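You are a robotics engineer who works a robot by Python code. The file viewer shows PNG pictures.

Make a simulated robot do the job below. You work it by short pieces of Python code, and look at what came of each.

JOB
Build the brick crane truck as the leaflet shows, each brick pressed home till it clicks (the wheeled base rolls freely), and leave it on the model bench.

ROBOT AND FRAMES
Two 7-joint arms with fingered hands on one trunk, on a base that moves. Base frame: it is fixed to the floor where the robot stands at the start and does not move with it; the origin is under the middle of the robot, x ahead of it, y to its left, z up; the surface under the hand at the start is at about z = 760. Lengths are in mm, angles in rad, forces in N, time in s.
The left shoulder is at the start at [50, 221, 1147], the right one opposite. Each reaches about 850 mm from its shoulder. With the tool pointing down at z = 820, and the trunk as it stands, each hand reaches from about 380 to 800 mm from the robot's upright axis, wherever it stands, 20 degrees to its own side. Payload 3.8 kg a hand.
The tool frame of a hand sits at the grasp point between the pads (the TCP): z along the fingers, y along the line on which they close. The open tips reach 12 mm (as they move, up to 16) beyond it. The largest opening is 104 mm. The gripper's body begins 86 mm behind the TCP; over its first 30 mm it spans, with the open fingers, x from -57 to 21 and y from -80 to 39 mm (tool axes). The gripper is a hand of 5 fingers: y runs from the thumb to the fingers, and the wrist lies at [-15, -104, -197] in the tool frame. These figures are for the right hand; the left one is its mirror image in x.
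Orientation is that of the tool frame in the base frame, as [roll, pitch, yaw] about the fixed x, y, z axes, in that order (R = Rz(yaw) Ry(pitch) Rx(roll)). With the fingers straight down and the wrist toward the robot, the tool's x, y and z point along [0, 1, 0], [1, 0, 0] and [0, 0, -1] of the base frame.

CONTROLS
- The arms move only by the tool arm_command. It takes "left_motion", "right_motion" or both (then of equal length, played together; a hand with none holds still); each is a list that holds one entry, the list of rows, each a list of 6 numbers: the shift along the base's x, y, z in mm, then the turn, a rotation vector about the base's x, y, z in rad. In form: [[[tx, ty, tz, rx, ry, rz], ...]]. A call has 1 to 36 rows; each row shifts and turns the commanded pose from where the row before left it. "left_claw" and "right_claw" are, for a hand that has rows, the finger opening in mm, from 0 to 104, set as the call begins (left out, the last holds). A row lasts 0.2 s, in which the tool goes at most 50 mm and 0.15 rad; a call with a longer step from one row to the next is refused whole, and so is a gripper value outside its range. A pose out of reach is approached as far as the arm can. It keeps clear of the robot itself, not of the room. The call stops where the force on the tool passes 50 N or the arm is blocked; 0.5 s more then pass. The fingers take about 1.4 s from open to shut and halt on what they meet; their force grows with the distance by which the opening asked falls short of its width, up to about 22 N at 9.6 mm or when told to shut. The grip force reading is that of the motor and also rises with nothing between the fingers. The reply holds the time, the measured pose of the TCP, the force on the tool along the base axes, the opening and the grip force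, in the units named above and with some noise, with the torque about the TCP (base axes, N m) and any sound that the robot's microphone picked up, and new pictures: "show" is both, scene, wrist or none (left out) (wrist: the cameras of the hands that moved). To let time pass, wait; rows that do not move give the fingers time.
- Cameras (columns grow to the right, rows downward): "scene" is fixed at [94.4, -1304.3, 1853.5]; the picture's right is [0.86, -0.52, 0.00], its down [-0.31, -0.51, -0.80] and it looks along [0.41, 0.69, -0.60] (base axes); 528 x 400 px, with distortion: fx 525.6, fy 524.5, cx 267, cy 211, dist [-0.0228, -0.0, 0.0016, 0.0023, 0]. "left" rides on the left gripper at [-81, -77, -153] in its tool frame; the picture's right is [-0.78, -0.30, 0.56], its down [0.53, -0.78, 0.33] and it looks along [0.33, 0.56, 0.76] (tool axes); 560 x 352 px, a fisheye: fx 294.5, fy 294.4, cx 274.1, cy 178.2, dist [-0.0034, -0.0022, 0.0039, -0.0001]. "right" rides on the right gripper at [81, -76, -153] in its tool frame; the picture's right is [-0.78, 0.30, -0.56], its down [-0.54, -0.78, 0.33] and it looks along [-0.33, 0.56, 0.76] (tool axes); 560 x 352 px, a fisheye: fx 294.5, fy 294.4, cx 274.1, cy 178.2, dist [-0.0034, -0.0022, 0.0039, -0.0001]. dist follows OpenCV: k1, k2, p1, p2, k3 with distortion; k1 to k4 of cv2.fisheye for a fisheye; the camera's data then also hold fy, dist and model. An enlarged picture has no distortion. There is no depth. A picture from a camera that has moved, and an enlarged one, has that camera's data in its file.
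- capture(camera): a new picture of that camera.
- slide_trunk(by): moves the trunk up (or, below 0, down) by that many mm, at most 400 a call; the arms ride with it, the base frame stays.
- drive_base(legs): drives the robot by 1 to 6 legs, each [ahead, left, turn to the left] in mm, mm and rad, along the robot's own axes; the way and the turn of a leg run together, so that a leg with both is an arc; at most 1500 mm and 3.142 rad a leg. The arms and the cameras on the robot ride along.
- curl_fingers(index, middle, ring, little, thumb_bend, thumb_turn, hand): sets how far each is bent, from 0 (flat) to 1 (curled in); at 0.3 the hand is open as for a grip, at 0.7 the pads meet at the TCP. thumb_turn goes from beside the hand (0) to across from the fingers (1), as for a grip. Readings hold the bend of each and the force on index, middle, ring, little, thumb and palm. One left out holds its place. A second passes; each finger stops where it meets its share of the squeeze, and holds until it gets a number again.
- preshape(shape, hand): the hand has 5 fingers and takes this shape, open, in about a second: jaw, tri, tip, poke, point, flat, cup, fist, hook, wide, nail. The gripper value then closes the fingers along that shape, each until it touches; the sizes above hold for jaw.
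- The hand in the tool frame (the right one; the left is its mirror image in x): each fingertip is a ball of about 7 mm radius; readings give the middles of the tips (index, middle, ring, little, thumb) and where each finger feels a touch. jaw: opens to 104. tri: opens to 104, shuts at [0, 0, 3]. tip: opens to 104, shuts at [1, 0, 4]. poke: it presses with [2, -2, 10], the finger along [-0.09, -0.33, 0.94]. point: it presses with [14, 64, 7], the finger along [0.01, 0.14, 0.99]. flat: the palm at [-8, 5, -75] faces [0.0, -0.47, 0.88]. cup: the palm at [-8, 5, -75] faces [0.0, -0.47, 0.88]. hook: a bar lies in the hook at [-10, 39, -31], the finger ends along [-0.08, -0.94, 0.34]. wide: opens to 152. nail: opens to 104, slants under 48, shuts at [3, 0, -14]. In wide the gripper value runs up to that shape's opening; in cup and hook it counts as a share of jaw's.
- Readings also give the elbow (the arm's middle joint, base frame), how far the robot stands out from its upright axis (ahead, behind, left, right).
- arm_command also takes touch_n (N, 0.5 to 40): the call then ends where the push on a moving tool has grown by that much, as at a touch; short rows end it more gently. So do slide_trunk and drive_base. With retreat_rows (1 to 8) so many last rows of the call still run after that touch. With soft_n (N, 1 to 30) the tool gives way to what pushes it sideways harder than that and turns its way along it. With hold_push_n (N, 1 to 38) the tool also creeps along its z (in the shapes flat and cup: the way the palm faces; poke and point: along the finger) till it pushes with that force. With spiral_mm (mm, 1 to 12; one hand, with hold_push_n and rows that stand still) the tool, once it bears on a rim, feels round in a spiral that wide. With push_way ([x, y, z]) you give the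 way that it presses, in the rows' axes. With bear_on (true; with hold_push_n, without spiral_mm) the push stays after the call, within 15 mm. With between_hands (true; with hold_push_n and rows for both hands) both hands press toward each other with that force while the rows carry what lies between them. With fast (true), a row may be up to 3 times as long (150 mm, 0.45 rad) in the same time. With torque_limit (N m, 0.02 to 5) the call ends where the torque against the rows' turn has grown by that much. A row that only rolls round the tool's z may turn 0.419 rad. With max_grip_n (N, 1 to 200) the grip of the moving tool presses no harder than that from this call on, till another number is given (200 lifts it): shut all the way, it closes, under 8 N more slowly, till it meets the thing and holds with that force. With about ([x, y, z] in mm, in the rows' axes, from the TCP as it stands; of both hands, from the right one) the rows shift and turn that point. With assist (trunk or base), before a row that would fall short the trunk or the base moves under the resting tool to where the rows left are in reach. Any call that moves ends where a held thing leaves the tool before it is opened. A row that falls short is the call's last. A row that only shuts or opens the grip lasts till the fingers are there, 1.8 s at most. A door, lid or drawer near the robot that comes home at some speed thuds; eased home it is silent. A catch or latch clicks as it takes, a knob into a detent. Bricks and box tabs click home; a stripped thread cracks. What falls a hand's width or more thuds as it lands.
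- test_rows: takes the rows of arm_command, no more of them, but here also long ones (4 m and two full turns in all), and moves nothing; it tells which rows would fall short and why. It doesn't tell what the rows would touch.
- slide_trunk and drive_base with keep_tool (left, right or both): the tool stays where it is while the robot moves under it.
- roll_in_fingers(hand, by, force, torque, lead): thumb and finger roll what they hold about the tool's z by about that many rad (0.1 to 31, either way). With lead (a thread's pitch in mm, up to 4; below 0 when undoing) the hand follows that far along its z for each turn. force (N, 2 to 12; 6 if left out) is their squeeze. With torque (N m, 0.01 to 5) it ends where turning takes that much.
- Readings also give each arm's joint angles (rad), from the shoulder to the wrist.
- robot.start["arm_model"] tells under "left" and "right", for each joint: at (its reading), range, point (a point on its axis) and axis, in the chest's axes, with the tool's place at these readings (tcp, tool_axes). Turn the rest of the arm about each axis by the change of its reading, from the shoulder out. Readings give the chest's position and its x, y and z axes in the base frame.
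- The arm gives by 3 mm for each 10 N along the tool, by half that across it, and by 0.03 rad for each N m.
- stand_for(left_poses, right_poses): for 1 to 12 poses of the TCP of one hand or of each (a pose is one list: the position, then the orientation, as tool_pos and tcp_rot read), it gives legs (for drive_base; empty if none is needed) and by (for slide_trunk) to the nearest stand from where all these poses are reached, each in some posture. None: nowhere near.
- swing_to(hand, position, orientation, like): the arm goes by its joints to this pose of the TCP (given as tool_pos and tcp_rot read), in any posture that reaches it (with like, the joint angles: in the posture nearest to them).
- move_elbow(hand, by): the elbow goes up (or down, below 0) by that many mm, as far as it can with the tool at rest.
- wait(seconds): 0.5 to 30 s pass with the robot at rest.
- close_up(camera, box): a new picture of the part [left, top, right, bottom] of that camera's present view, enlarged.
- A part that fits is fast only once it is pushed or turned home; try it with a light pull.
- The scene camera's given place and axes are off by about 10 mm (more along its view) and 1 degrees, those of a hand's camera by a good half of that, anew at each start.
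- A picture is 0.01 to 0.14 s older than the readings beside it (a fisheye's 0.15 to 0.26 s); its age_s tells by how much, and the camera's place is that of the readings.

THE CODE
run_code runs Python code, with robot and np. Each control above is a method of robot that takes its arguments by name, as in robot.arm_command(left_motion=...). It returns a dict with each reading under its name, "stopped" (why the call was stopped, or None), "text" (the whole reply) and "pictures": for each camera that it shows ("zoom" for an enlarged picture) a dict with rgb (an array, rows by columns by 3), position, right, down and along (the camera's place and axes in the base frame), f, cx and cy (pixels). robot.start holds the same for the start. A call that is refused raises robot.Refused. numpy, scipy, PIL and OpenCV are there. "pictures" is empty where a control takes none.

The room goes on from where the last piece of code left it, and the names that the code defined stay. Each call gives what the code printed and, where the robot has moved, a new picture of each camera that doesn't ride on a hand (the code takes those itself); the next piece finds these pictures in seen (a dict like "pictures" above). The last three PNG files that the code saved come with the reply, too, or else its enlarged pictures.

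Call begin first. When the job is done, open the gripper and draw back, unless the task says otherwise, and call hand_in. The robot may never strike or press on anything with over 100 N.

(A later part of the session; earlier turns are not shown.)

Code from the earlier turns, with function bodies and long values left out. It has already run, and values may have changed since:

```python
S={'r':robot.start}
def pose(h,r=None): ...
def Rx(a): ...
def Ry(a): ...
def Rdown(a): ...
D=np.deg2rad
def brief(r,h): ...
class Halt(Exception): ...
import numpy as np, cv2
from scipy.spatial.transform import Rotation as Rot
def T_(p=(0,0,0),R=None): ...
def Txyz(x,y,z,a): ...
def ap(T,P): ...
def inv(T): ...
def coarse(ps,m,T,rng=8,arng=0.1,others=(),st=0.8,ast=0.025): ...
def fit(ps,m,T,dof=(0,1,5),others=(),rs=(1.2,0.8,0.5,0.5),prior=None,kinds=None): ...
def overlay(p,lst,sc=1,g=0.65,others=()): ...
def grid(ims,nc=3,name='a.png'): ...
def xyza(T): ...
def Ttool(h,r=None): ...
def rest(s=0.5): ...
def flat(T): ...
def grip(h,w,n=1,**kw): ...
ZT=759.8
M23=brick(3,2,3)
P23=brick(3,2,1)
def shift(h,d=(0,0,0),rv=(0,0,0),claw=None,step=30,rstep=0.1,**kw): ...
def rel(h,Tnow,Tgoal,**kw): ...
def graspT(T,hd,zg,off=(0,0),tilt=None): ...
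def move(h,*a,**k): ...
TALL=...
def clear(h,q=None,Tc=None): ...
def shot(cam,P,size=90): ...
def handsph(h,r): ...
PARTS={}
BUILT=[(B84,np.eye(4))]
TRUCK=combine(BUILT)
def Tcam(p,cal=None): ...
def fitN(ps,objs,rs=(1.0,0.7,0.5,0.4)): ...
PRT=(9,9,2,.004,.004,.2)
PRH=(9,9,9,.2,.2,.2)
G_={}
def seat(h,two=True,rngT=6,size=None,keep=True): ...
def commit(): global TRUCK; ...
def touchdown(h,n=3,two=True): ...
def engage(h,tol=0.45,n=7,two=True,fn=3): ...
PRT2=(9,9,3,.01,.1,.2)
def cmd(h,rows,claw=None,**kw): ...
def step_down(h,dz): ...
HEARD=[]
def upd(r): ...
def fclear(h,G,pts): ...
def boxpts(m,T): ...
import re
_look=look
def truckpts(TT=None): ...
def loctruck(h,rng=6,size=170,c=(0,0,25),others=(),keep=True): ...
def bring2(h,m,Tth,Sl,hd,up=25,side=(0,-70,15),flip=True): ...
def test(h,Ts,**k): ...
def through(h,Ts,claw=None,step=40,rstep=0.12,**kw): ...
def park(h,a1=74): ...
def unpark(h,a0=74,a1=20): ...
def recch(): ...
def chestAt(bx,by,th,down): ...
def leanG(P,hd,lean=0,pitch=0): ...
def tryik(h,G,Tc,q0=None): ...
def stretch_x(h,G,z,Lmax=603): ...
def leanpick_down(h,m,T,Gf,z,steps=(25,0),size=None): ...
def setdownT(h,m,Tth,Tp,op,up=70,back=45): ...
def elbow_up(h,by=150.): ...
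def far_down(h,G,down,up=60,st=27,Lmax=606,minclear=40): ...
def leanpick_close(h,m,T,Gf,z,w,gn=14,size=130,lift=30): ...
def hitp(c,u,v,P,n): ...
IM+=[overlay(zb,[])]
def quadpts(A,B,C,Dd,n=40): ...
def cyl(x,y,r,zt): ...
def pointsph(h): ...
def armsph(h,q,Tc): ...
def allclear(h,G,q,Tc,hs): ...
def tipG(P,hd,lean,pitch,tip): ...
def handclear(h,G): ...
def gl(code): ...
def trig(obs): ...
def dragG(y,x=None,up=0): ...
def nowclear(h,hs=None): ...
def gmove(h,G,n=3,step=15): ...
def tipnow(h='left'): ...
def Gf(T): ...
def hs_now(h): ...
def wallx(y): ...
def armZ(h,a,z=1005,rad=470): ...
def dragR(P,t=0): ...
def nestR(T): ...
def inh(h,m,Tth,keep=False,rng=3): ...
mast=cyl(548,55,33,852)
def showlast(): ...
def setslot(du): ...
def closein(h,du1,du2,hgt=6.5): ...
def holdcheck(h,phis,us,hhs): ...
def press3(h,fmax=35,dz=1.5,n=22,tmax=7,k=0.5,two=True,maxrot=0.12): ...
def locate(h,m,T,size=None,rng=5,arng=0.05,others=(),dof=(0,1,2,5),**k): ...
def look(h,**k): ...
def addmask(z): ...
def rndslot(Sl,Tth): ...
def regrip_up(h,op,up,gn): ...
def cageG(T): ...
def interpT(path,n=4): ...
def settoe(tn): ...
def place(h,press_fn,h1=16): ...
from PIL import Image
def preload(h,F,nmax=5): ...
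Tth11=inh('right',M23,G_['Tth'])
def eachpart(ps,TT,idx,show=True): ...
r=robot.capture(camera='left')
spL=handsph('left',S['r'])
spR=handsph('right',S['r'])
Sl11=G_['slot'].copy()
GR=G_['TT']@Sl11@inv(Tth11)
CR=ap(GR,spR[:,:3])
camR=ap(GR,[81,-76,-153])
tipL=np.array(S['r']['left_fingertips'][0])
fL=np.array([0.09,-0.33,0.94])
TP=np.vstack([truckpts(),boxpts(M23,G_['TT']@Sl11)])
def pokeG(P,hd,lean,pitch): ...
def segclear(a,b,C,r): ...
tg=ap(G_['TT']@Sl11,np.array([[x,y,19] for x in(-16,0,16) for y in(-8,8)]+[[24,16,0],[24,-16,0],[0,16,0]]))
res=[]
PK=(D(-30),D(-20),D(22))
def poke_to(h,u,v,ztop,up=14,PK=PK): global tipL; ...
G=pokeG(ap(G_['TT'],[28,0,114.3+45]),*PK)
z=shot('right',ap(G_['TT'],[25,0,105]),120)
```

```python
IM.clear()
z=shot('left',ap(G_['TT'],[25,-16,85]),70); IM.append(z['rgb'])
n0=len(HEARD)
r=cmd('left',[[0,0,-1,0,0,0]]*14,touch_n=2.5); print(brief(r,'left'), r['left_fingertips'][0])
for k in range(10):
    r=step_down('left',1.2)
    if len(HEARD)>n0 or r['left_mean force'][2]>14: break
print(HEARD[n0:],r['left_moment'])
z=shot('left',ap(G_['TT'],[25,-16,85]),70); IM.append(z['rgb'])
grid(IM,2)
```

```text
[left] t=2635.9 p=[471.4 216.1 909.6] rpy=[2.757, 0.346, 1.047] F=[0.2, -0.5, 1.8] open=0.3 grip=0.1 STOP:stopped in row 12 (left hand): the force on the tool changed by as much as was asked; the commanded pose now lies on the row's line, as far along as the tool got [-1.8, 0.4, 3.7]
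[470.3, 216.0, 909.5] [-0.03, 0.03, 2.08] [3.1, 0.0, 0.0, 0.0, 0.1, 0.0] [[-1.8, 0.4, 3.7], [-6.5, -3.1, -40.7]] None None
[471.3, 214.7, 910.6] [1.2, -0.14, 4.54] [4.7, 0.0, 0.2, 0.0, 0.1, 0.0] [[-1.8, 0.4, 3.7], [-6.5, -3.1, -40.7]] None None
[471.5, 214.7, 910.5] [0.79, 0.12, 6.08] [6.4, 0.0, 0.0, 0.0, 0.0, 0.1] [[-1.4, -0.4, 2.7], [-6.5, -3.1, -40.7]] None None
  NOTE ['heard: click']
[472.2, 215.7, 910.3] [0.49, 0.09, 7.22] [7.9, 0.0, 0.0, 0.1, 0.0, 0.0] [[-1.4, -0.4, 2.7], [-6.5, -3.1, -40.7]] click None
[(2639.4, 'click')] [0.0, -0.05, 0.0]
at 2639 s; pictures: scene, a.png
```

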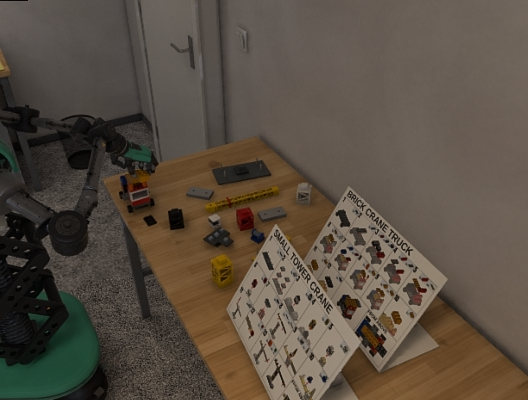

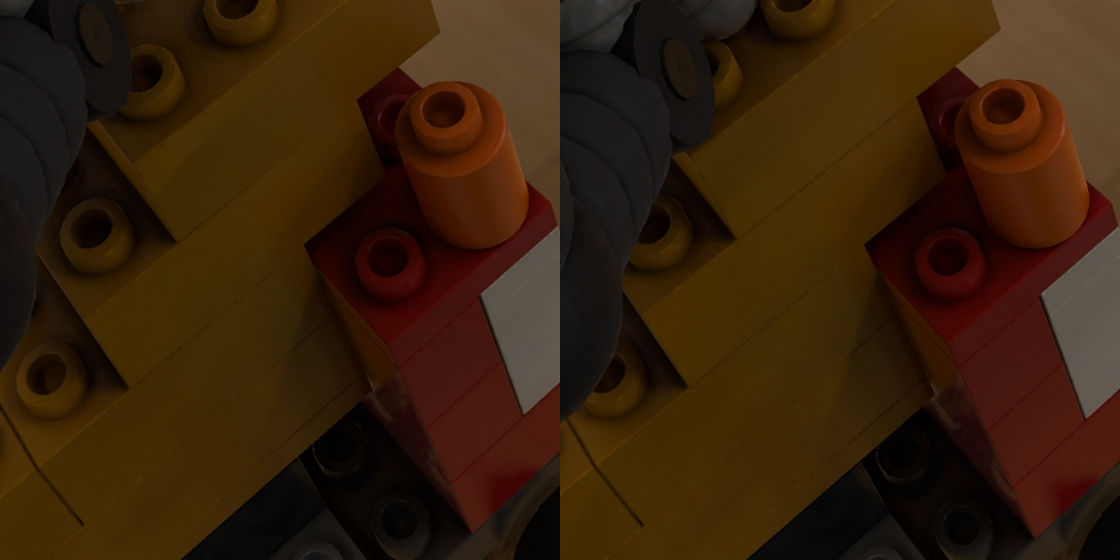

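```python
IM.clear()
r=step_down('left',1.5); r=step_down('left',1.2); print(HEARD[n0:])
shift('left',[0,0,22],step=6); rest()
shift('left',G_['TT'][:3,:3]@[-25,0,0],step=13)
poke_to('left',7,0,95.3+3.5,up=7)
n0=len(HEARD)
r=cmd('left',[[0,0,-1,0,0,0]]*12,touch_n=2.5); print(brief(r,'left')[:100], r['left_fingertips'][0])
r=cmd('left',[[0]*6]*8,hold_push_n=8,push_way=[0,0,-1],bear_on=True); print(r['text'][:600])
print(rest()['left_mean force'],S['r']['left_tool_pos'],HEARD[n0:])
T,z=loctruck('left',rng=3,c=(20,0,80),size=140)
print('tip in truck',ap(inv(T)@z['Tt'],S['r']['left_fingertips'][0]))
z=shot('right',ap(G_['TT'],[15,0,100]),100); IM.append(z['rgb'])
grid(IM,3)
```

```text
[472.7, 215.6, 910.1] [1.15, -0.38, 10.95] [10.9, 0.0, 0.0, 0.0, 0.1, 0.0] [[-3.0, 1.3, 3.7], [-6.5, -3.1, -40.7]] None None
[472.4, 214.8, 910.1] [3.03, -0.13, 12.55] [13.4, 0.0, 0.0, 0.0, 0.0, 0.1] [[-2.5, -2.3, 2.2], [-6.5, -3.1, -40.7]] None None
[(2639.4, 'click')]
truck (471.43 245.89 785.72 | r0.00 p0.00 yaw -91.35) 1232 1944
  to go [  0.62   2.88 -25.51]
truck (471.97 246.40 785.05 | r0.00 p0.00 yaw -91.23) 1152 1811
  to go [-0.14 -0.28  0.35]
[left] t=2649.3 p=[473.6 242.4 894. ] rpy=[2.759, 0.354, 1.049] F=[-0.4, -0.3, 0.3] open=0.3 grip=0. [-3.4, 0.8, 2.8]
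clock: 2651.4
left_tool_pos: [473.5, 242.3, 894.0]
left_tcp_rot: [2.748, 0.354, 1.043]
left_wrist_force: [-2.1, -0.5, 9.6]
left_mean force: [-0.17, -0.12, 6.85]
left_still pressing with: 8
left_moment: [-0.05, -0.07, 0.03]
left_opening: 0.3
left_grip_force: 0.0
left_shape: poke
left_bend: [0.7, 0.93, 0.95, 0.96, 1.0, 1.0]
left_finger forces: [9.6, 0.0, 0.0, 0.0, 0.0, 0.1]
left_fingertips: [[-2.2, 0.6, 3.0], [9.4, -3.6, -47.4], [25.4, -7.6, -55.9], [37.7, -8.1, -61.4], [-6.5, -3.1, -40.7]]
left_touch: [[3.1, 4.4, 9.3], -, -, -, -]
left_joint angles: [0.915, 0.717, -1.087, 2.065, 0.485, -0.778, 
[-1.3, 0.04, 8.57] [472.9, 242.7, 893.8] []
truck (472.28 244.31 785.32 | r0.00 p0.00 yaw -91.32) 1086 1752
tip in truck [  5.14   1.02 105.65]
at 2653 s; pictures: scene, a.png
```

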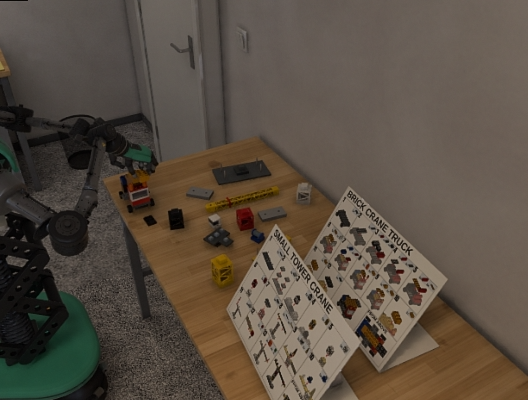

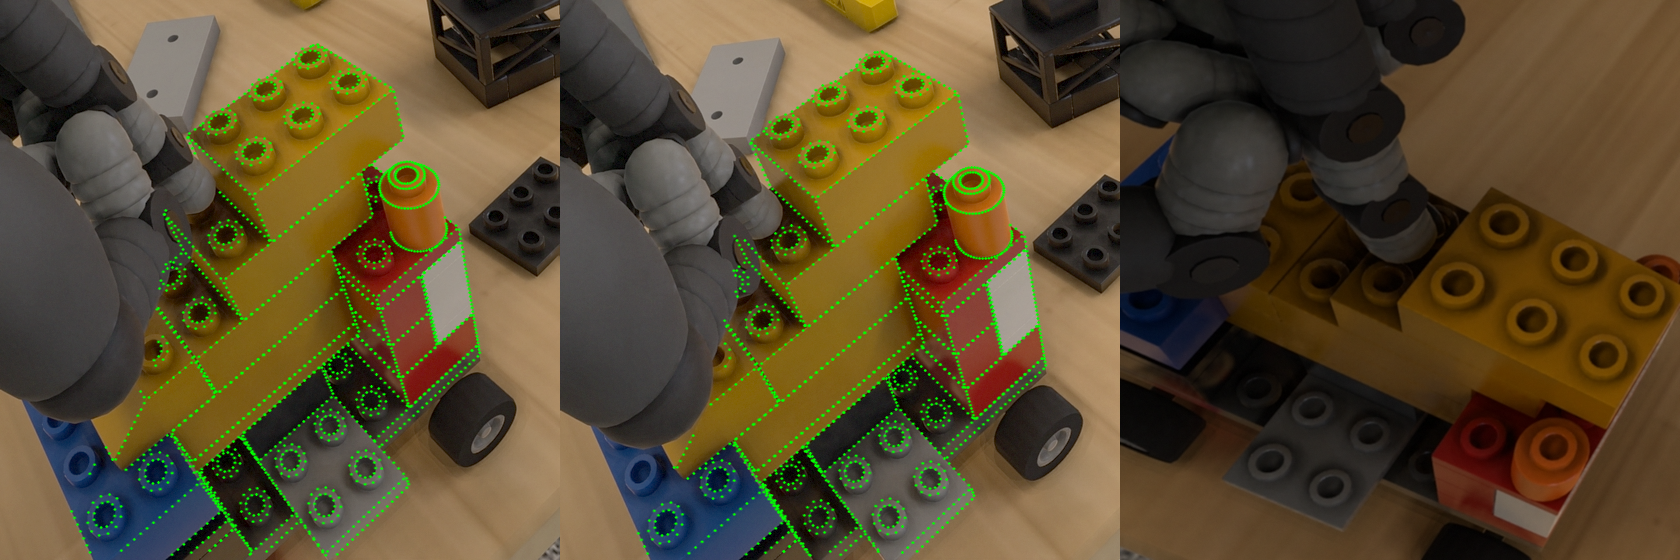

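```python
IM.clear(); n0=len(HEARD)
r=cmd('left',[[0]*6]*6,hold_push_n=12,push_way=[0,0,-1],bear_on=True)
print(rest()['left_mean force'],S['r']['left_tool_pos'],S['r']['left_fingertips'][0],S['r'].get('left_touch'))
Tth11=inh('right',M23,Tth11)
bring2('right',M23,Tth11,Sl11,0,up=20,side=(0,-45,10),flip=False)
print(S['r']['left_wrist_force'])
e=look('right',rngT=4,keep=False)
ok=place('right',None,h1=12); print(ok, S['r']['left_mean force'],HEARD[n0:])
grid(IM,2)
```

```text
[-3.69, -0.07, 11.4] [471.1, 242.3, 893.9] [-2.1, 3.4, 3.9] [[4.4, 5.6, 10.2], None, None, None, None]
in tool [-9.89 -0.12 13.28] deg [179.4  -7.9  -0.6] 130 149 [5.4, 4.9, 0.0, 0.0, 10.2, 0.1] 24.4
[right] t=2660.3 p=[471.9 194.1 934. ] rpy=[-3.125, -0.139, 1.538] F=[-0.6, -0.2, 0.0] open=25.6 grip=11.4
{'leaf': (404, 'elbow'), 'wall': (550, 'hand'), 'tall': (48, 'hand'), 'bench': (202, 'elbow')} [1.016, 0.688, -0.862, 2.121, 0.667, -1.62, 1.114]
[-1.5, -0.2, 11.8]
err u,v,h [ 2.35 -1.01 19.36] deg [-0.72  0.    1.67] | truck (472.24 244.20 786.52 | r-0.60 p0.07 yaw -91.73) r0:529/959 r1:127/147 l0:432/745 l1:106/136
err u,v,h [-1.14 -0.91 12.95] deg [ 0.1  -0.35 -0.  ] | truck (471.34 245.10 785.13 | r-0.52 p0.06 yaw -91.77) r0:486/879 r1:134/150 l0:428/742 l1:110/138
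poor: err u,v,h [0.12 1.52 7.06] deg [ 0.41 -0.93 -2.35] | truck (470.74 243.74 787.20 | r-0.44 p-0.04 yaw -91.79) r0:467/875 r1:135/153 l0:431/756 l1:38/153
err u,v,h [-0.33  0.76  8.61] deg [ 0.28 -1.03 -2.47] | truck (470.78 243.58 786.50 | r-0.55 p-0.02 yaw -91.84) r0:488/875 r1:139/153 l0:433/757 l1:124/152
poor: err u,v,h [-0.46  0.5   4.19] deg [-0.04  0.2   0.25] | truck (472.48 244.08 787.90 | r-0.41 p0.01 yaw -91.69) r0:504/882 r1:135/153 l0:443/755 l1:40/171
poor: err u,v,h [-0.26  0.58  4.16] deg [0.01 0.26 0.7 ] | truck (472.54 244.17 788.00 | r-0.41 p0.01 yaw -91.71) r0:509/883 r1:132/151 l0:429/755 l1:37/171
Traceback (most recent call last):
  File "code243", line 4, in place
    e=align(h,hgt=6.3,first=False,tol=0.45,n=4); e=touchdown(h); ok=engage(h); print('engaged',ok,G_['Tth'][:3,3])
  File "code64", line 14, in align
    e=look(h,two=two,keep=False,rng=2,rngT=2)
  File "code219", line 7, in look
    if G_['m'] is not RND: return _look1(h,**k)
                                  ~~~~~~^^^^^^^
  File "code93", line 17, in look
    grid(IM,2); G_.update(sv); raise Halt('poor fit')
                               ^^^^^^^^^^^^^^^^^^^^^^
Halt: poor fit
at 2665 s; pictures: scene, a.png
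```

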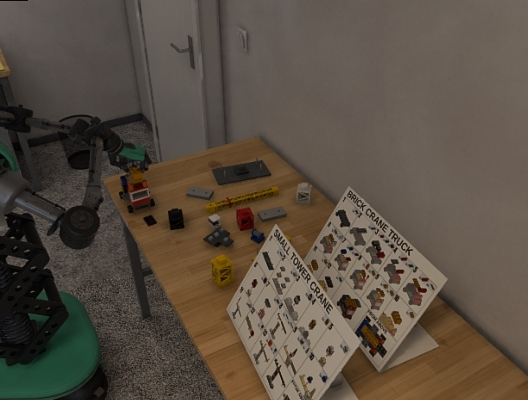

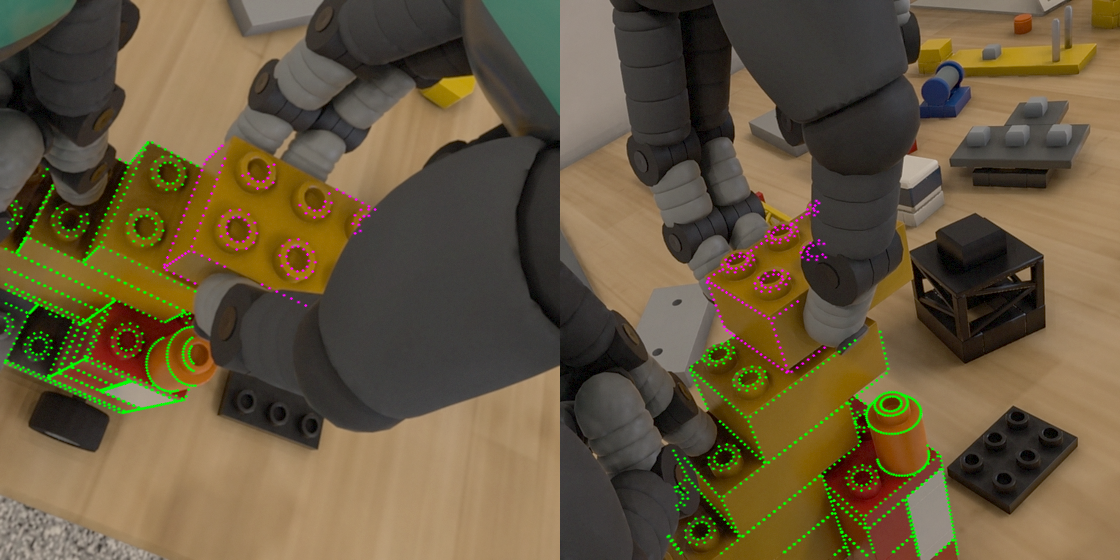

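```python
_look_old=_look
def _look(h,two=True,rng=3,rngT=3,keep=True,size=None,free=None,prT=PRT):
    o='left' if h=='right' else 'right'; m=G_['m']; TT=G_['TT']; rest()
    TH=Ttool(h)@G_['Tth'] if free is None else free
    c=ap(TT@G_['slot'],[0,0,m['H']/2])*0.5+ap(TH,[0,0,m['H']/2])*0.5+TT[:3,:3]@np.array(LOOKOFF)
    size=size or max(125,float(np.linalg.norm(np.ptp(m['P'],axis=0)))+50)
    ps=[shot(h,c,size)]+([shot(o,c,size+15)] if two else []); z=ps[0]
    if free is None: TH=z['Tt']@G_['Tth']
    if rngT: TT,_=coarse([z],TRUCK,TT,rng=rngT,arng=0.025 if rngT>3 else 0,others=[(m,TH)])
    TT,_=fit([z],TRUCK,TT,dof=(0,1,2,5),others=[(m,TH)],rs=(1.5,1,0.6),prior=PRT)
    if rng: TH,_=coarse([z],m,TH,rng=rng,arng=0.025,others=[(TRUCK,TT)])
    TH,_=fit([z],m,TH,dof=range(6),others=[(TRUCK,TT)],rs=(1.5,1,0.6),prior=(9,9,3,.1,.1,.2))
    if two:
        T1,_=coarse([ps[1]],TRUCK,TT,rng=4,arng=0,others=[(m,TH)]); T1,_=fit([ps[1]],TRUCK,T1,dof=(0,1,2),others=[(m,TH)],rs=(1.5,1,0.6),prior=PRT)
        ps[1]['dp']=TT[:3,3]-T1[:3,3]
        ray=ap(TH,[0,0,m['H']])-Tcam(z)[:3,3]; ray/=np.linalg.norm(ray); best=None
        for s in (0,-0.8,0.8,-1.6,1.6,-2.4,2.4,-3.2,3.2):
            try: T2,i=fit([ps[1]],m,T_(ray*s)@TH,dof=(0,1,2),others=[(TRUCK,TT)],rs=(0.8,0.5),prior=(1,1,1,.1,.1,.2))
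            except Exception: continue
            if best is None or i['inl']>best[0]: best=(i['inl'],T2)
            if i['inl']>0.72*i['nvis']: break
        if best is not None: TH=T_(ray*((best[1][:3,3]-TH[:3,3])@ray))@TH
    (TT,TH),q=fitN(ps,[(TRUCK,TT,prT),(m,TH,PRH)])
    E=inv(TT@G_['slot'])@TH; Et=inv(TT)@TH; Sl=G_['slot']
    if np.trace(E[:3,:3])<1: G_['slot']=Sl=Sl@Txyz(0,0,0,np.pi)
    e=np.r_[Et[:3,3]-Sl[:3,3],np.rad2deg(Rot.from_matrix(Et[:3,:3]@Sl[:3,:3].T).as_rotvec())]
    G_.update(TT=flat(TT),TTraw=TT,TH=TH,e=e,ps=ps)
    if free is None: G_['Tth']=inv(z['Tt'])@TH
    print('err u,v,h',e[:3],'deg',e[3:],'| truck',xyza(TT),q)
    if keep:
        for p in ps: IM.append(overlay(p,[(TRUCK,TT),(m,TH)]))
    return e
LOOKOFF=(-10,0,-10)
IM.clear()
e=look('right',rng=2,rngT=2,prT=(9,9,3,.02,.02,.2))
print(G_['ps'][1]['dp'],G_['Tth'][:3,3])
grid(IM,2)
```

```text
err u,v,h [-0.45  0.37  5.51] deg [-0.17  0.17  0.3 ] | truck (472.47 244.20 786.86 | r-0.36 p0.11 yaw -91.37) r0:594/1026 r1:136/153 l0:540/1008 l1:136/171
[1.01 1.14 1.77] [-9.65 -0.12 12.74]
at 2666 s; pictures: scene, a.png
```

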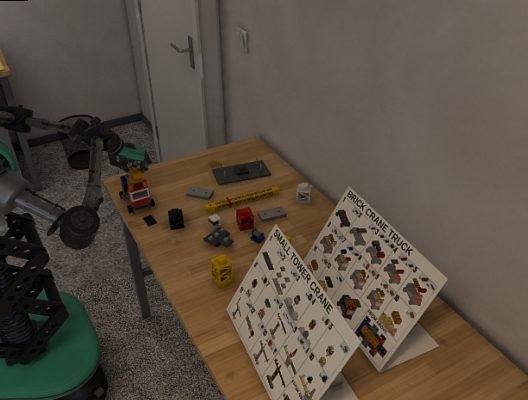

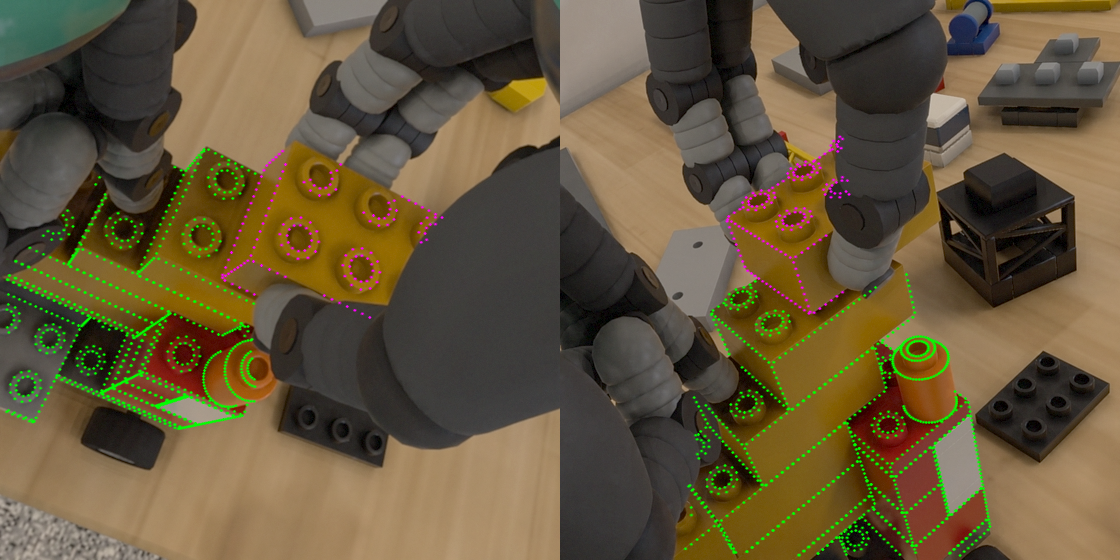

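```python
IM.clear()
def _look1(h,two=True,rng=3,rngT=3,**k):
    import io,contextlib
    sv={a:(b.copy() if hasattr(b,'copy') and not isinstance(b,(dict,list)) else b) for a,b in G_.items()}; n0=len(IM)
    k.setdefault('prT',(9,9,3,.012,.012,.2))
    for tr in range(2):
        f=io.StringIO()
        with contextlib.redirect_stdout(f): e=_look(h,two=two,rng=rng,rngT=rngT,**k)
        s=f.getvalue(); q=[(int(a),int(b)) for a,b in re.findall(r':(\d+)/(\d+)',s)]
        if all(a>=0.45*b for a,b in q if b>40): print(s,end=''); return e
        print('poor:',s,end='')
        if tr==0: G_.update(sv); del IM[n0:]; rng=4.5; rngT=6
    IM.clear()
    for p in G_['ps']: IM.append(overlay(p,[(TRUCK,G_['TTraw']),(G_['m'],G_['TH'])]))
    grid(IM,2); G_.update(sv); raise Halt('poor fit')
n0=len(HEARD)
e=touchdown('right'); ok=engage('right'); print(ok,G_['Tth'][:3,3],S['r']['left_mean force'],S['r'].get('left_still pressing with'),HEARD[n0:])
grid(IM,2)
```

```text
[right] t=2667.6 p=[472.4 196.4 918.1] rpy=[-3.132, -0.166, 1.549] F=[-0.7, -0.5, 0.7] open=26.0 grip=10.5 STOP:stopped in ro None
err u,v,h [0.14 0.85 3.44] deg [-0.29 -0.77  0.1 ] | truck (472.65 245.51 786.36 | r-0.26 p0.15 yaw -91.42) r0:574/1010 r1:131/147 l0:571/1002 l1:114/149
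[-0.25, -1.05, -0.1]
err u,v,h [0.01 0.23 3.87] deg [-0.71 -0.46  0.31] | truck (472.01 245.63 787.03 | r-0.58 p0.02 yaw -91.50) r0:581/1020 r1:127/144 l0:564/997 l1:109/151
  F [1.28, -2.0, 0.69] None
True [-9.82 -0.01 12.27] [-2.47, 2.28, 11.88] 12 []
at 2671 s; pictures: scene, a.png
```

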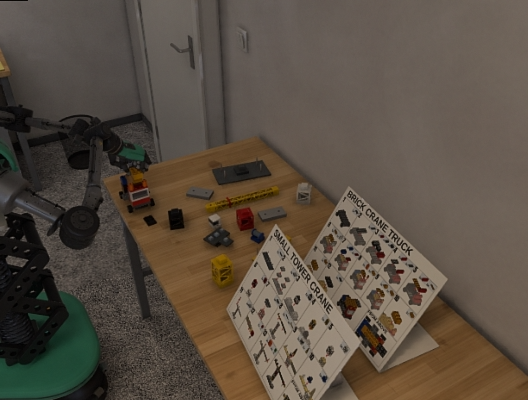

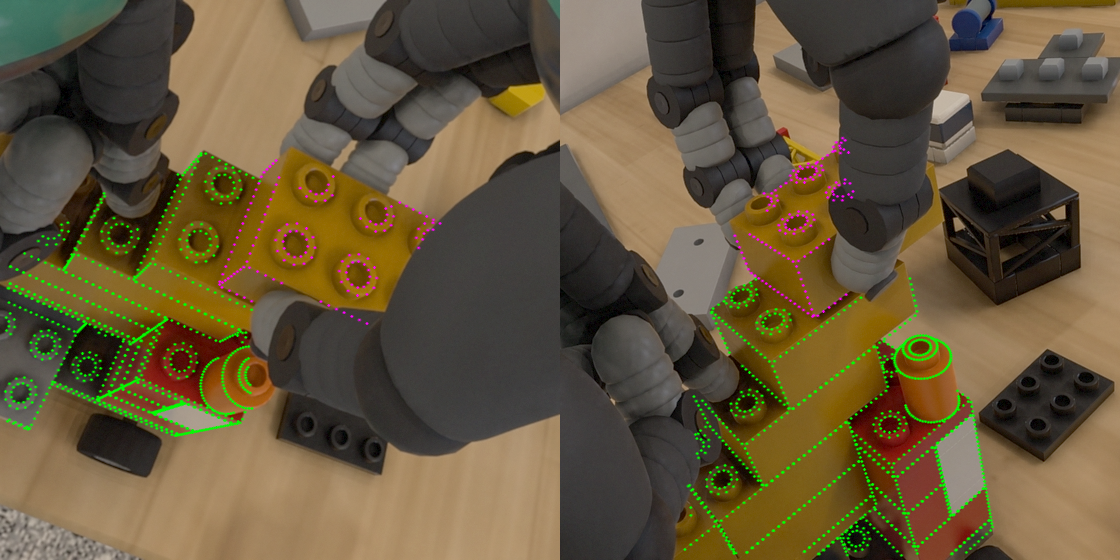

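```python
IM.clear(); n0=len(HEARD)
def press2b(h,fmax=19,dz=1.2,n=14,hp=9.5,tmax=9,slip=4.0,gain=0.5,back=0.0):
    t0=G_['Tth'][2,3]; n0=len(HEARD); o='left' if h=='right' else 'right'
    for k in range(n):
        e=G_['e']; R=G_['TTraw'][:3,:3]
        d=R@np.array([-np.tan(D(e[4]))*hp*gain-back,np.tan(D(e[3]))*hp*gain,0]); d[2]=-dz
        r=cmd(h,[list(d/2)+[0,0,0]]*2+[[0]*6]*2)
        F=r.get(h+'_mean force',r[h+'_wrist_force']); print(r[h+'_tool_pos'],F,r[h+'_finger forces'],'| other',r[o+'_wrist_force'],r.get('heard'),r['stopped'])
        if len(HEARD)>n0: return HEARD[n0:]
        if r['stopped']: raise Halt(r['stopped'])
        e=look(h,rng=0,rngT=2,keep=False,prT=PRT2); print('   in tool',G_['Tth'][:3,3])
        if len(HEARD)>n0: return HEARD[n0:]
        if F[2]>fmax or abs(e[3])>tmax or abs(e[4])>tmax or G_['TTraw'][2,2]<np.cos(D(2.5)) or t0-G_['Tth'][2,3]>slip: return False
    return False
grip('right',0,max_grip_n=200); rest(0.8); e=look('right',rng=0,rngT=2,keep=False)
if max(abs(e[0]),abs(e[1]))<0.7:
    print(press2b('right',fmax=17))
e=look('right',rng=0,rngT=2); print(HEARD[n0:])
grid(IM,2)
```

```text
err u,v,h [0.02 0.36 3.98] deg [-0.41 -1.05  0.25] | truck (472.03 245.52 787.14 | r-0.40 p0.03 yaw -91.40) r0:594/1033 r1:127/144 l0:566/998 l1:114/152
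[471.9, 195.9, 918.0] [2.83, -1.35, 0.45] [13.3, 11.4, 0.0, 0.0, 21.9, 0.0] | other [-3.3, 1.5, 11.4] None None
err u,v,h [-0.01  0.07  4.03] deg [-0.09 -0.78  0.36] | truck (472.11 244.27 784.83 | r-0.51 p0.05 yaw -91.55) r0:611/1065 r1:127/144 l0:562/992 l1:107/153
   in tool [-9.64  0.3  12.02]
[471.9, 196.4, 918.7] [1.5, -1.53, 2.81] [12.8, 10.7, 0.0, 0.0, 22.3, 0.0] | other [-2.9, 1.5, 11.7] None None
err u,v,h [0.02 0.2  3.9 ] deg [-0.37 -0.53  0.23] | truck (473.32 244.92 785.77 | r-0.48 p0.11 yaw -91.52) r0:568/1001 r1:127/143 l0:553/997 l1:105/144
   in tool [-9.39  0.08 11.76]
[472.1, 196.4, 918.2] [0.95, -0.89, 4.59] [12.6, 10.7, 0.0, 0.0, 22.6, 0.1] | other [-1.6, 0.1, 11.3] None None
err u,v,h [0.08 0.27 3.45] deg [-0.29 -0.69  0.23] | truck (473.35 245.13 785.86 | r-0.54 p0.16 yaw -91.56) r0:594/1000 r1:126/144 l0:579/988 l1:107/143
   in tool [-9.4   0.07 11.68]
[471.7, 196.7, 917.7] [0.73, -0.88, 4.38] [12.6, 10.6, 0.1, 0.1, 22.6, 0.0] | other [-2.6, 0.3, 12.7] None None
err u,v,h [0.14 0.29 3.32] deg [-0.27 -0.66  0.21] | truck (471.36 243.49 785.91 | r-0.60 p0.04 yaw -91.42) r0:593/1016 r1:131/144 l0:582/995 l1:106/142
   in tool [-9.5   0.11 11.85]
[471.3, 196.8, 917.4] [1.21, -1.08, 6.2] [13.0, 10.9, 0.0, 0.0, 22.6, 0.0] | other [-1.4, 0.8, 12.1] None None
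err u,v,h [0.16 0.15 3.31] deg [-0.21 -0.58  0.09] | truck (472.22 244.32 785.38 | r-0.50 p0.14 yaw -91.40) r0:621/1005 r1:127/141 l0:623/1000 l1:103/145
   in tool [-9.45  0.24 11.84]
[472.6, 195.0, 915.9] [0.98, -0.57, 7.76] [12.8, 10.8, 0.0, 0.0, 22.9, 0.0] | other [-1.4, 0.7, 11.3] None None
err u,v,h [0.18 0.13 3.21] deg [-0.15 -0.61  0.09] | truck (472.27 244.22 785.21 | r-0.55 p0.14 yaw -91.44) r0:632/1015 r1:126/142 l0:622/991 l1:107/152
   in tool [-9.45  0.21 11.75]
[472.9, 197.1, 915.6] [1.02, -1.67, 9.92] [12.5, 11.4, 0.0, 0.0, 23.2, 0.0] | other [-2.0, 0.7, 12.3] None None
err u,v,h [0.18 0.12 3.04] deg [-0.26 -1.49 -0.  ] | truck (471.39 245.32 785.56 | r-0.48 p0.23 yaw -91.47) r0:596/1001 r1:119/138 l0:626/995 l1:112/148
   in tool [-9.55  0.07 11.43]
[473.0, 197.1, 915.1] [0.3, -1.48, 9.77] [12.2, 11.4, 0.0, 0.1, 23.5, 0.1] | other [-2.0, 1.6, 12.0] None None
err u,v,h [0.2  0.07 2.85] deg [-0.26 -2.32 -0.13] | truck (471.43 245.23 785.59 | r-0.52 p0.24 yaw -91.50) r0:598/1001 r1:121/138 l0:641/1004 l1:118/151
   in tool [-9.6  -0.08 11.16]
[472.4, 195.6, 913.3] [-0.02, -1.04, 9.5] [12.4, 11.1, 0.0, 0.0, 23.7, 0.0] | other [-1.9, 1.5, 9.3] None None
err u,v,h [0.22 0.12 0.84] deg [-0.05 -1.39 -0.08] | truck (471.86 245.14 785.71 | r-0.49 p0.22 yaw -91.29) r0:613/1011 r1:112/143 l0:615/1010 l1:120/180
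   in tool [-9.3  -0.32 11.26]
  NOTE ['heard: click']
[473.3, 196.0, 914.2] [-1.31, -1.55, 10.77] [12.1, 10.9, 0.0, 0.0, 24.1, 0.0] | other [-0.8, 3.3, 10.7] click None
[(2686.9, 'click')]
err u,v,h [0.11 0.08 0.33] deg [ 0.04 -0.38  0.03] | truck (471.95 245.49 785.87 | r-0.49 p0.21 yaw -91.32) r0:617/1022 r1:111/141 l0:613/1002 l1:121/177
[(2686.9, 'click')]
at 2687 s; pictures: scene, a.png
```

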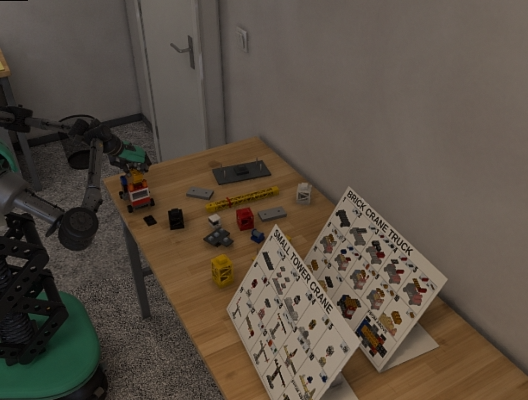

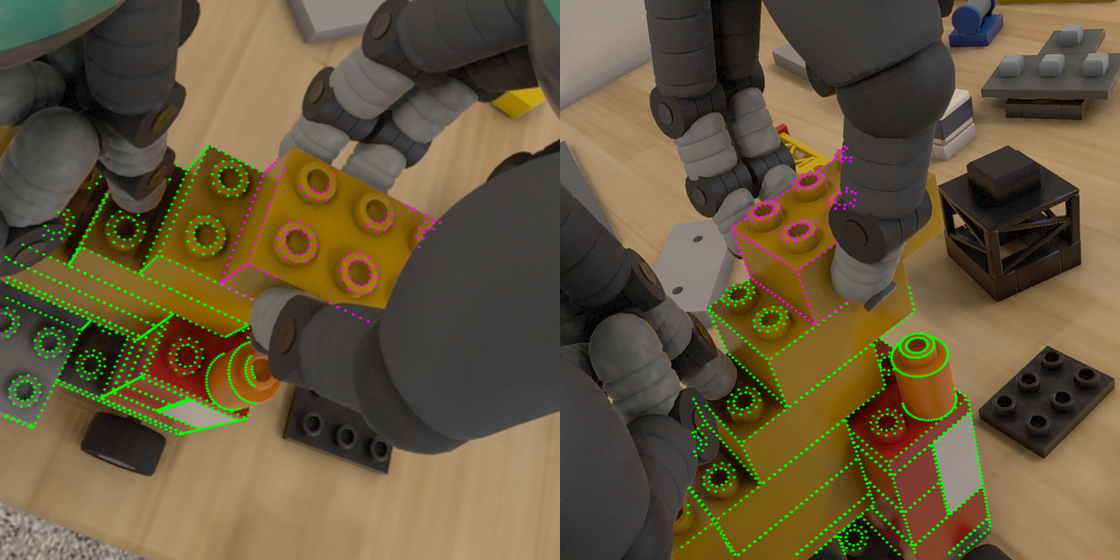

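```python
IM.clear(); n0=len(HEARD)
for k in range(4):
    F=rest()['right_mean force']; print(F)
    if F[2]<5: break
    shift('right',[0,0,min(2,(F[2]-3)*0.33)],step=1)
grip('right',44); rest(); shift('right',[0,0,40],step=10); print(HEARD[n0:])
e=seat('right'); print(HEARD[n0:],S['r']['left_mean force'])
grid(IM,2)
```

```text
[-0.96, -1.92, 10.95]
[1.37, -0.45, 7.77]
[1.82, -0.88, 6.51]
[1.95, -0.64, 5.0]
[]
seat u,v,h [ 0.17  0.7  -0.14] deg [-0.27 -0.22  0.28] | truck (471.48 242.97 786.19 | r-0.41 p0.05 yaw -91.50) r0:597/1062 r1:206/253 l0:499/847 l1:169/216
[] [-2.87, 0.05, 11.48]
at 2696 s; pictures: scene, a.png
```

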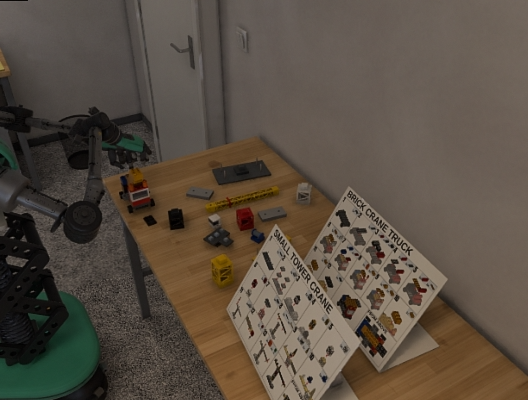

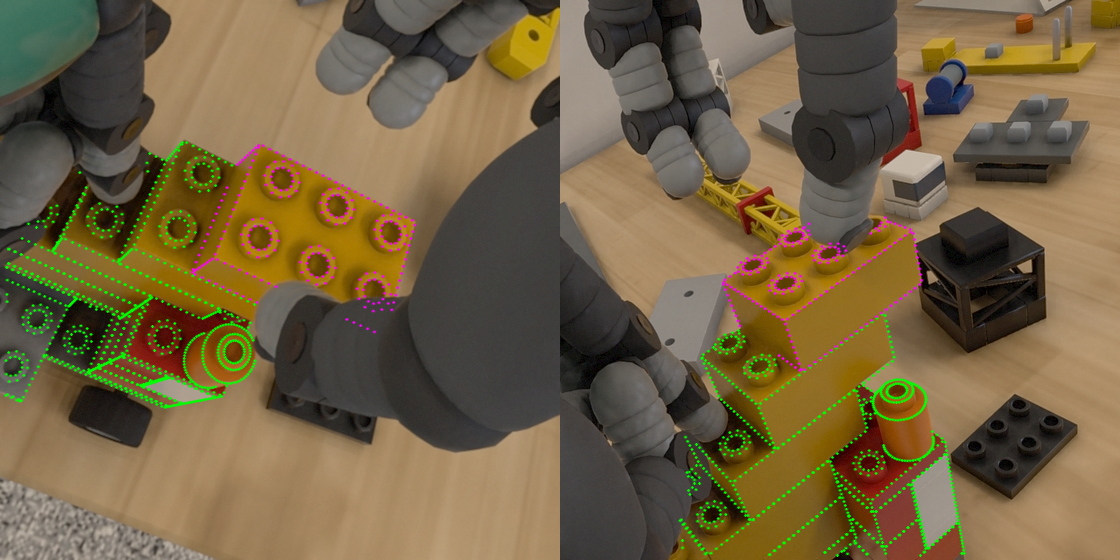

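```python
commit(); TALL[-1]=(472,235,80,925); print(len(BUILT))
n0=len(HEARD); shift('left',[0,0,24],step=4); rest(); print(HEARD[n0:],S['r']['left_mean force'])
import linecache
ks=sorted([k for k in linecache.cache if k.startswith('code')],key=lambda s:int(re.sub(r'\D','',s) or 0))
hit=[k for k in ks if 'nailpick(' in ''.join(linecache.getlines(k))]
print(len(ks),hit)
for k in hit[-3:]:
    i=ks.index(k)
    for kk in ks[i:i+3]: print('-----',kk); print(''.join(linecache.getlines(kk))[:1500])
```

```text
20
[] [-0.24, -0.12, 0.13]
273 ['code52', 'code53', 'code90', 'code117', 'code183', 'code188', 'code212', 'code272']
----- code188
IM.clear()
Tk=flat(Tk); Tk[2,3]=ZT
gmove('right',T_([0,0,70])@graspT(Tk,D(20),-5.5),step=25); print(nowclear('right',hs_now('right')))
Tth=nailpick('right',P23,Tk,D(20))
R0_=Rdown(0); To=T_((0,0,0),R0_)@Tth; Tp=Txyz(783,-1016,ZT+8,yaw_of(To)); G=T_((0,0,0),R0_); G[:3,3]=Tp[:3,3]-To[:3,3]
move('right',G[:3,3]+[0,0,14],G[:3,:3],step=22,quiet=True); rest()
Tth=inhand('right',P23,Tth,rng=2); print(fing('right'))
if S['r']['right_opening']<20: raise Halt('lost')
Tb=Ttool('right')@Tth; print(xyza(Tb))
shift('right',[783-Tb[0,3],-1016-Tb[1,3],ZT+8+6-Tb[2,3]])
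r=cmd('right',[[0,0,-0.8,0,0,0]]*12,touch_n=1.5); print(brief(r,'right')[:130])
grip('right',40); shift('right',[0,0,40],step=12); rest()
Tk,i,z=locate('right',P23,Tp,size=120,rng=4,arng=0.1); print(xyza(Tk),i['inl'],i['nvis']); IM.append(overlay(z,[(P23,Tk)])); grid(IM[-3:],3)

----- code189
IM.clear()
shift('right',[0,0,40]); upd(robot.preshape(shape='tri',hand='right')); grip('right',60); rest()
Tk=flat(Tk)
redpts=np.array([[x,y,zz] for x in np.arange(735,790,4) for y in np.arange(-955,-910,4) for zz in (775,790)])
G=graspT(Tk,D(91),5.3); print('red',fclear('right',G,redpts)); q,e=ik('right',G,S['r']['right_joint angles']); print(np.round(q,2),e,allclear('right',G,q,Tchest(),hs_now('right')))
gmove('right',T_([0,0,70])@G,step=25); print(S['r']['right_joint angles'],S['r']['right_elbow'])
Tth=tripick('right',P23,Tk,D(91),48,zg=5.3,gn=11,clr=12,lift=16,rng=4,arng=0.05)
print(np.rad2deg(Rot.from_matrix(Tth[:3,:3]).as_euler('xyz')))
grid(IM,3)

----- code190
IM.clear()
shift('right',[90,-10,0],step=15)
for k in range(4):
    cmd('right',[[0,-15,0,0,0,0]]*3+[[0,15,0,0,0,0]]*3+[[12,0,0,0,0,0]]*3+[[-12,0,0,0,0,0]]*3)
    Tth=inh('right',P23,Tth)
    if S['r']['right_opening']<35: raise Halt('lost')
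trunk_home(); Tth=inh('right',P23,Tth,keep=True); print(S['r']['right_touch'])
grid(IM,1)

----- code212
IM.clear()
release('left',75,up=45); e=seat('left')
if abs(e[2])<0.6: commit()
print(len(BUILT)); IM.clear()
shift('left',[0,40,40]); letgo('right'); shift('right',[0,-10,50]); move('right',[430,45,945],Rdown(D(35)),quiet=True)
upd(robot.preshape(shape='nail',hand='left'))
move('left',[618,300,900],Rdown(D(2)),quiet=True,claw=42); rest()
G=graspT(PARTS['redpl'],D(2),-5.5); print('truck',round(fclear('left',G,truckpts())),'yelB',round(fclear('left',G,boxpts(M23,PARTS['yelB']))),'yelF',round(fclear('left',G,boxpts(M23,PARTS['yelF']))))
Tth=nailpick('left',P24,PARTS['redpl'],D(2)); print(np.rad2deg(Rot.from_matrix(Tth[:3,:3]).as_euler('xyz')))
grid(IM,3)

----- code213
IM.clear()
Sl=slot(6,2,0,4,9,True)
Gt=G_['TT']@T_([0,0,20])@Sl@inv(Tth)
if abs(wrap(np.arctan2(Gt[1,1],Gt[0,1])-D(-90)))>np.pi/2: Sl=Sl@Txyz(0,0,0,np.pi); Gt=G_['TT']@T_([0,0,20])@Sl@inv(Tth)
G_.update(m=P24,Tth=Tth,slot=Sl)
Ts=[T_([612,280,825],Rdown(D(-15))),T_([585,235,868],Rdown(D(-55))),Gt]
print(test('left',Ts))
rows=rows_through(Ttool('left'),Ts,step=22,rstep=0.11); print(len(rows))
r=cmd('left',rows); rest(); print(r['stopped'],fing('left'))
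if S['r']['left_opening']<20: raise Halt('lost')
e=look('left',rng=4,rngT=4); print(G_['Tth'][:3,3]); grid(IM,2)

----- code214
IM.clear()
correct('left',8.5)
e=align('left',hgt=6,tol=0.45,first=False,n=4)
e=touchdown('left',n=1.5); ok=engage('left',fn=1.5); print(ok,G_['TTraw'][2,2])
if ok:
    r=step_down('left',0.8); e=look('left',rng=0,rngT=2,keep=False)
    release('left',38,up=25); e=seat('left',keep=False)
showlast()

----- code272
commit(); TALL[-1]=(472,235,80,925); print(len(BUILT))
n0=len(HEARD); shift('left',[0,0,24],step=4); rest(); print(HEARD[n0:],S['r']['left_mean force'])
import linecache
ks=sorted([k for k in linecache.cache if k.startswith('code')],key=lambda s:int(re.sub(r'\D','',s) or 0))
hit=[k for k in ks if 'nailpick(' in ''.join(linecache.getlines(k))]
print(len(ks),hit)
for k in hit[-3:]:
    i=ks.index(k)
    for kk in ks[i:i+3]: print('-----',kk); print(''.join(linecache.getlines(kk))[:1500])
at 2698 s; pictures: scene
```

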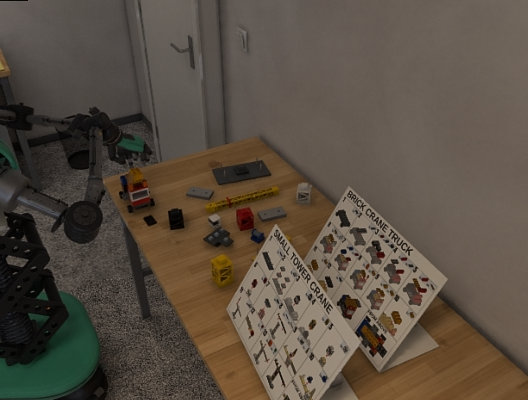

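```python
IM.clear(); n0=len(HEARD)
shift('right',[0,-80,10],step=25)
poke_to('left',7.5,0,95.3+3.5,up=6)
r=cmd('left',[[0,0,-1,0,0,0]]*12,touch_n=2.5)
r=cmd('left',[[0]*6]*2+[[-0.3,0,0,0,0,0]]*5+[[0]*6]*3,hold_push_n=10,push_way=[0,0,-1],bear_on=True)
print(rest()['left_mean force'],S['r']['left_tool_pos'],HEARD[n0:])
T,z=loctruck('left',rng=3,c=(20,0,80),size=140)
print('tip in truck',ap(inv(T)@z['Tt'],S['r']['left_fingertips'][0]))
upd(robot.preshape(shape='nail',hand='right')); grip('right',42); rest()
Tk=PARTS['blk23'].copy(); Tk[2,3]=ZT
G=graspT(Tk,0,-5.5,(4,0))
for up in (0,50,100,150): print(up,'truck',round(fclear('right',T_([0,0,up])@G,truckpts())),'mast',round(fclear('right',T_([0,0,up])@G,mast)), 'cam-truck',round(np.linalg.norm(truckpts()-ap(T_([0,0,up])@G,[81,-76,-153]),axis=1).min()))
move('right',G[:3,3]+[0,-8,110],G[:3,:3]); rest()
Tk,i,z=locate('right',P23,Tk,size=130,rng=4,arng=0.05); print(xyza(Tk),i['inl'],i['nvis']); IM.append(overlay(z,[(P23,Tk)]))
print(S['r']['left_mean force'],clear('right'))
grid(IM,3)
```

```text
truck (472.13 244.09 786.83 | r0.00 p0.00 yaw -91.31) 1055 1977
  to go [-1.88 -2.9  -8.76]
truck (472.59 243.44 788.12 | r0.00 p0.00 yaw -91.25) 1021 1847
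  to go [-0.19  0.28 -0.15]
[1.36, 0.12, 9.55] [470.0, 239.6, 891.5] []
truck (472.56 242.44 787.36 | r0.00 p0.00 yaw -91.23) 1109 1766
tip in truck [  5.52  -2.36 102.52]
0 truck 32 mast 9 cam-truck 54
50 truck 22 mast 9 cam-truck 71
100 truck 27 mast 37 cam-truck 105
150 truck 40 mast 74 cam-truck 148
[right] t=2714.0 p=[474.2 106.8 861.2] rpy=[3.14, 0.0, 1.596] F=[0.4, -0.3, 0.6] open=42.6 grip=0.0
(471.07 111.35 758.43 | r0.00 p0.00 yaw -88.42) 248 273
[-2.43, 0.14, 9.39] {'leaf': (416, 'elbow'), 'wall': (547, 'hand'), 'tall': (26, 'hand'), 'bench': (174, 'wrist')}
at 2714 s; pictures: scene, a.png
```

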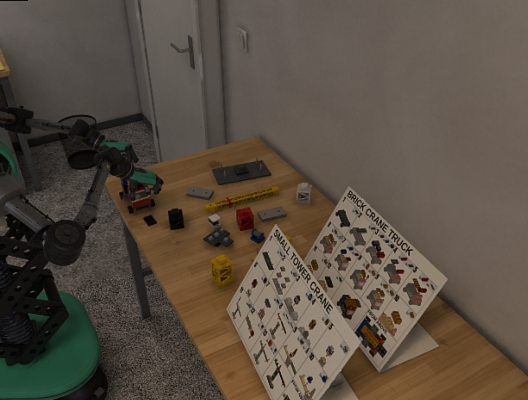

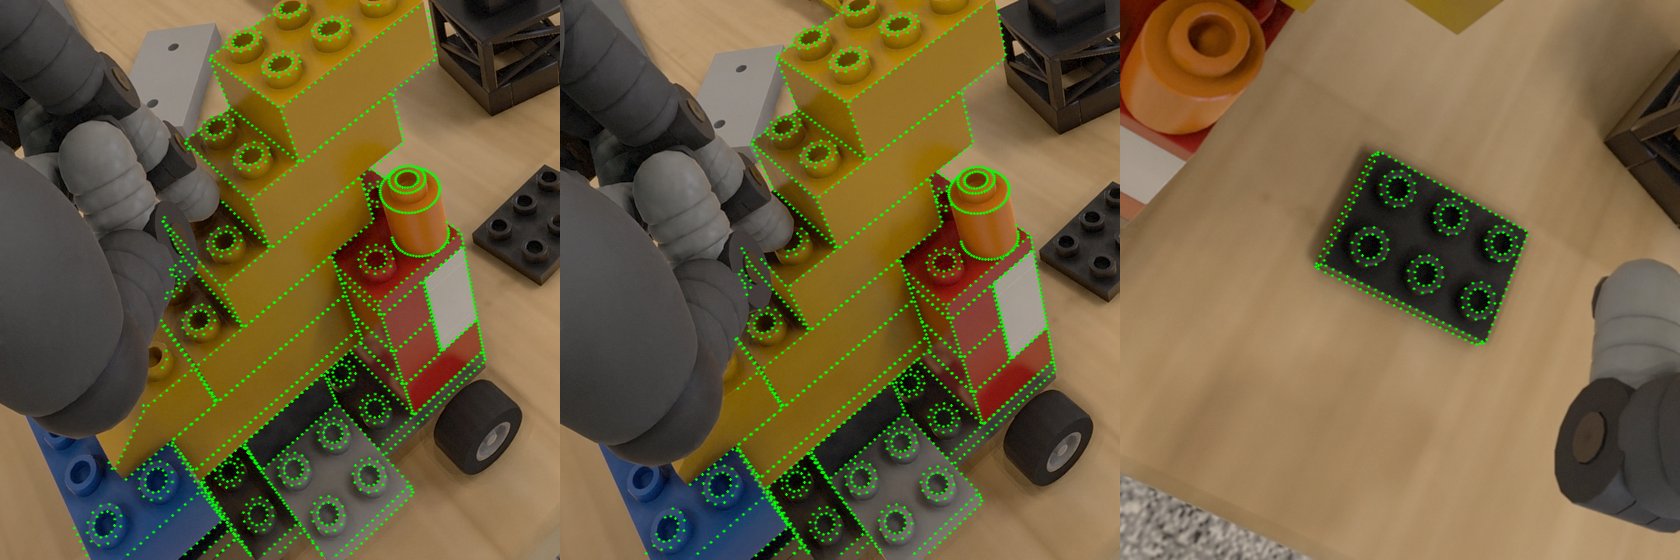

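```python
IM.clear()
Tk=flat(Tk); G=graspT(Tk,0,-5.5,(4,0))
print(mast.min(0),mast.max(0))
gmove('right',T_([0,0,60])@G,n=2,step=12)
print('mast',round(fclear('right',Ttool('right'),mast)))
z=shot('left',[520,75,850],150); IM.append(z['rgb'])
z2=shot('scene',[520,75,850],200); IM.append(z2['rgb'])
z3=shot('right',[520,75,840],170); IM.append(z3['rgb'])
IM[:]=[np.array(Image.fromarray(a).resize((560,int(560*a.shape[0]/a.shape[1])))) for a in IM]
for i,a in enumerate(IM): Image.fromarray(a).save('m%d.png'%i)
```

```text
[515.71  22.19 759.8 ] [581.    87.82 852.  ]
mast 13
at 2718 s; pictures: scene, m0.png, m1.png, m2.png
```

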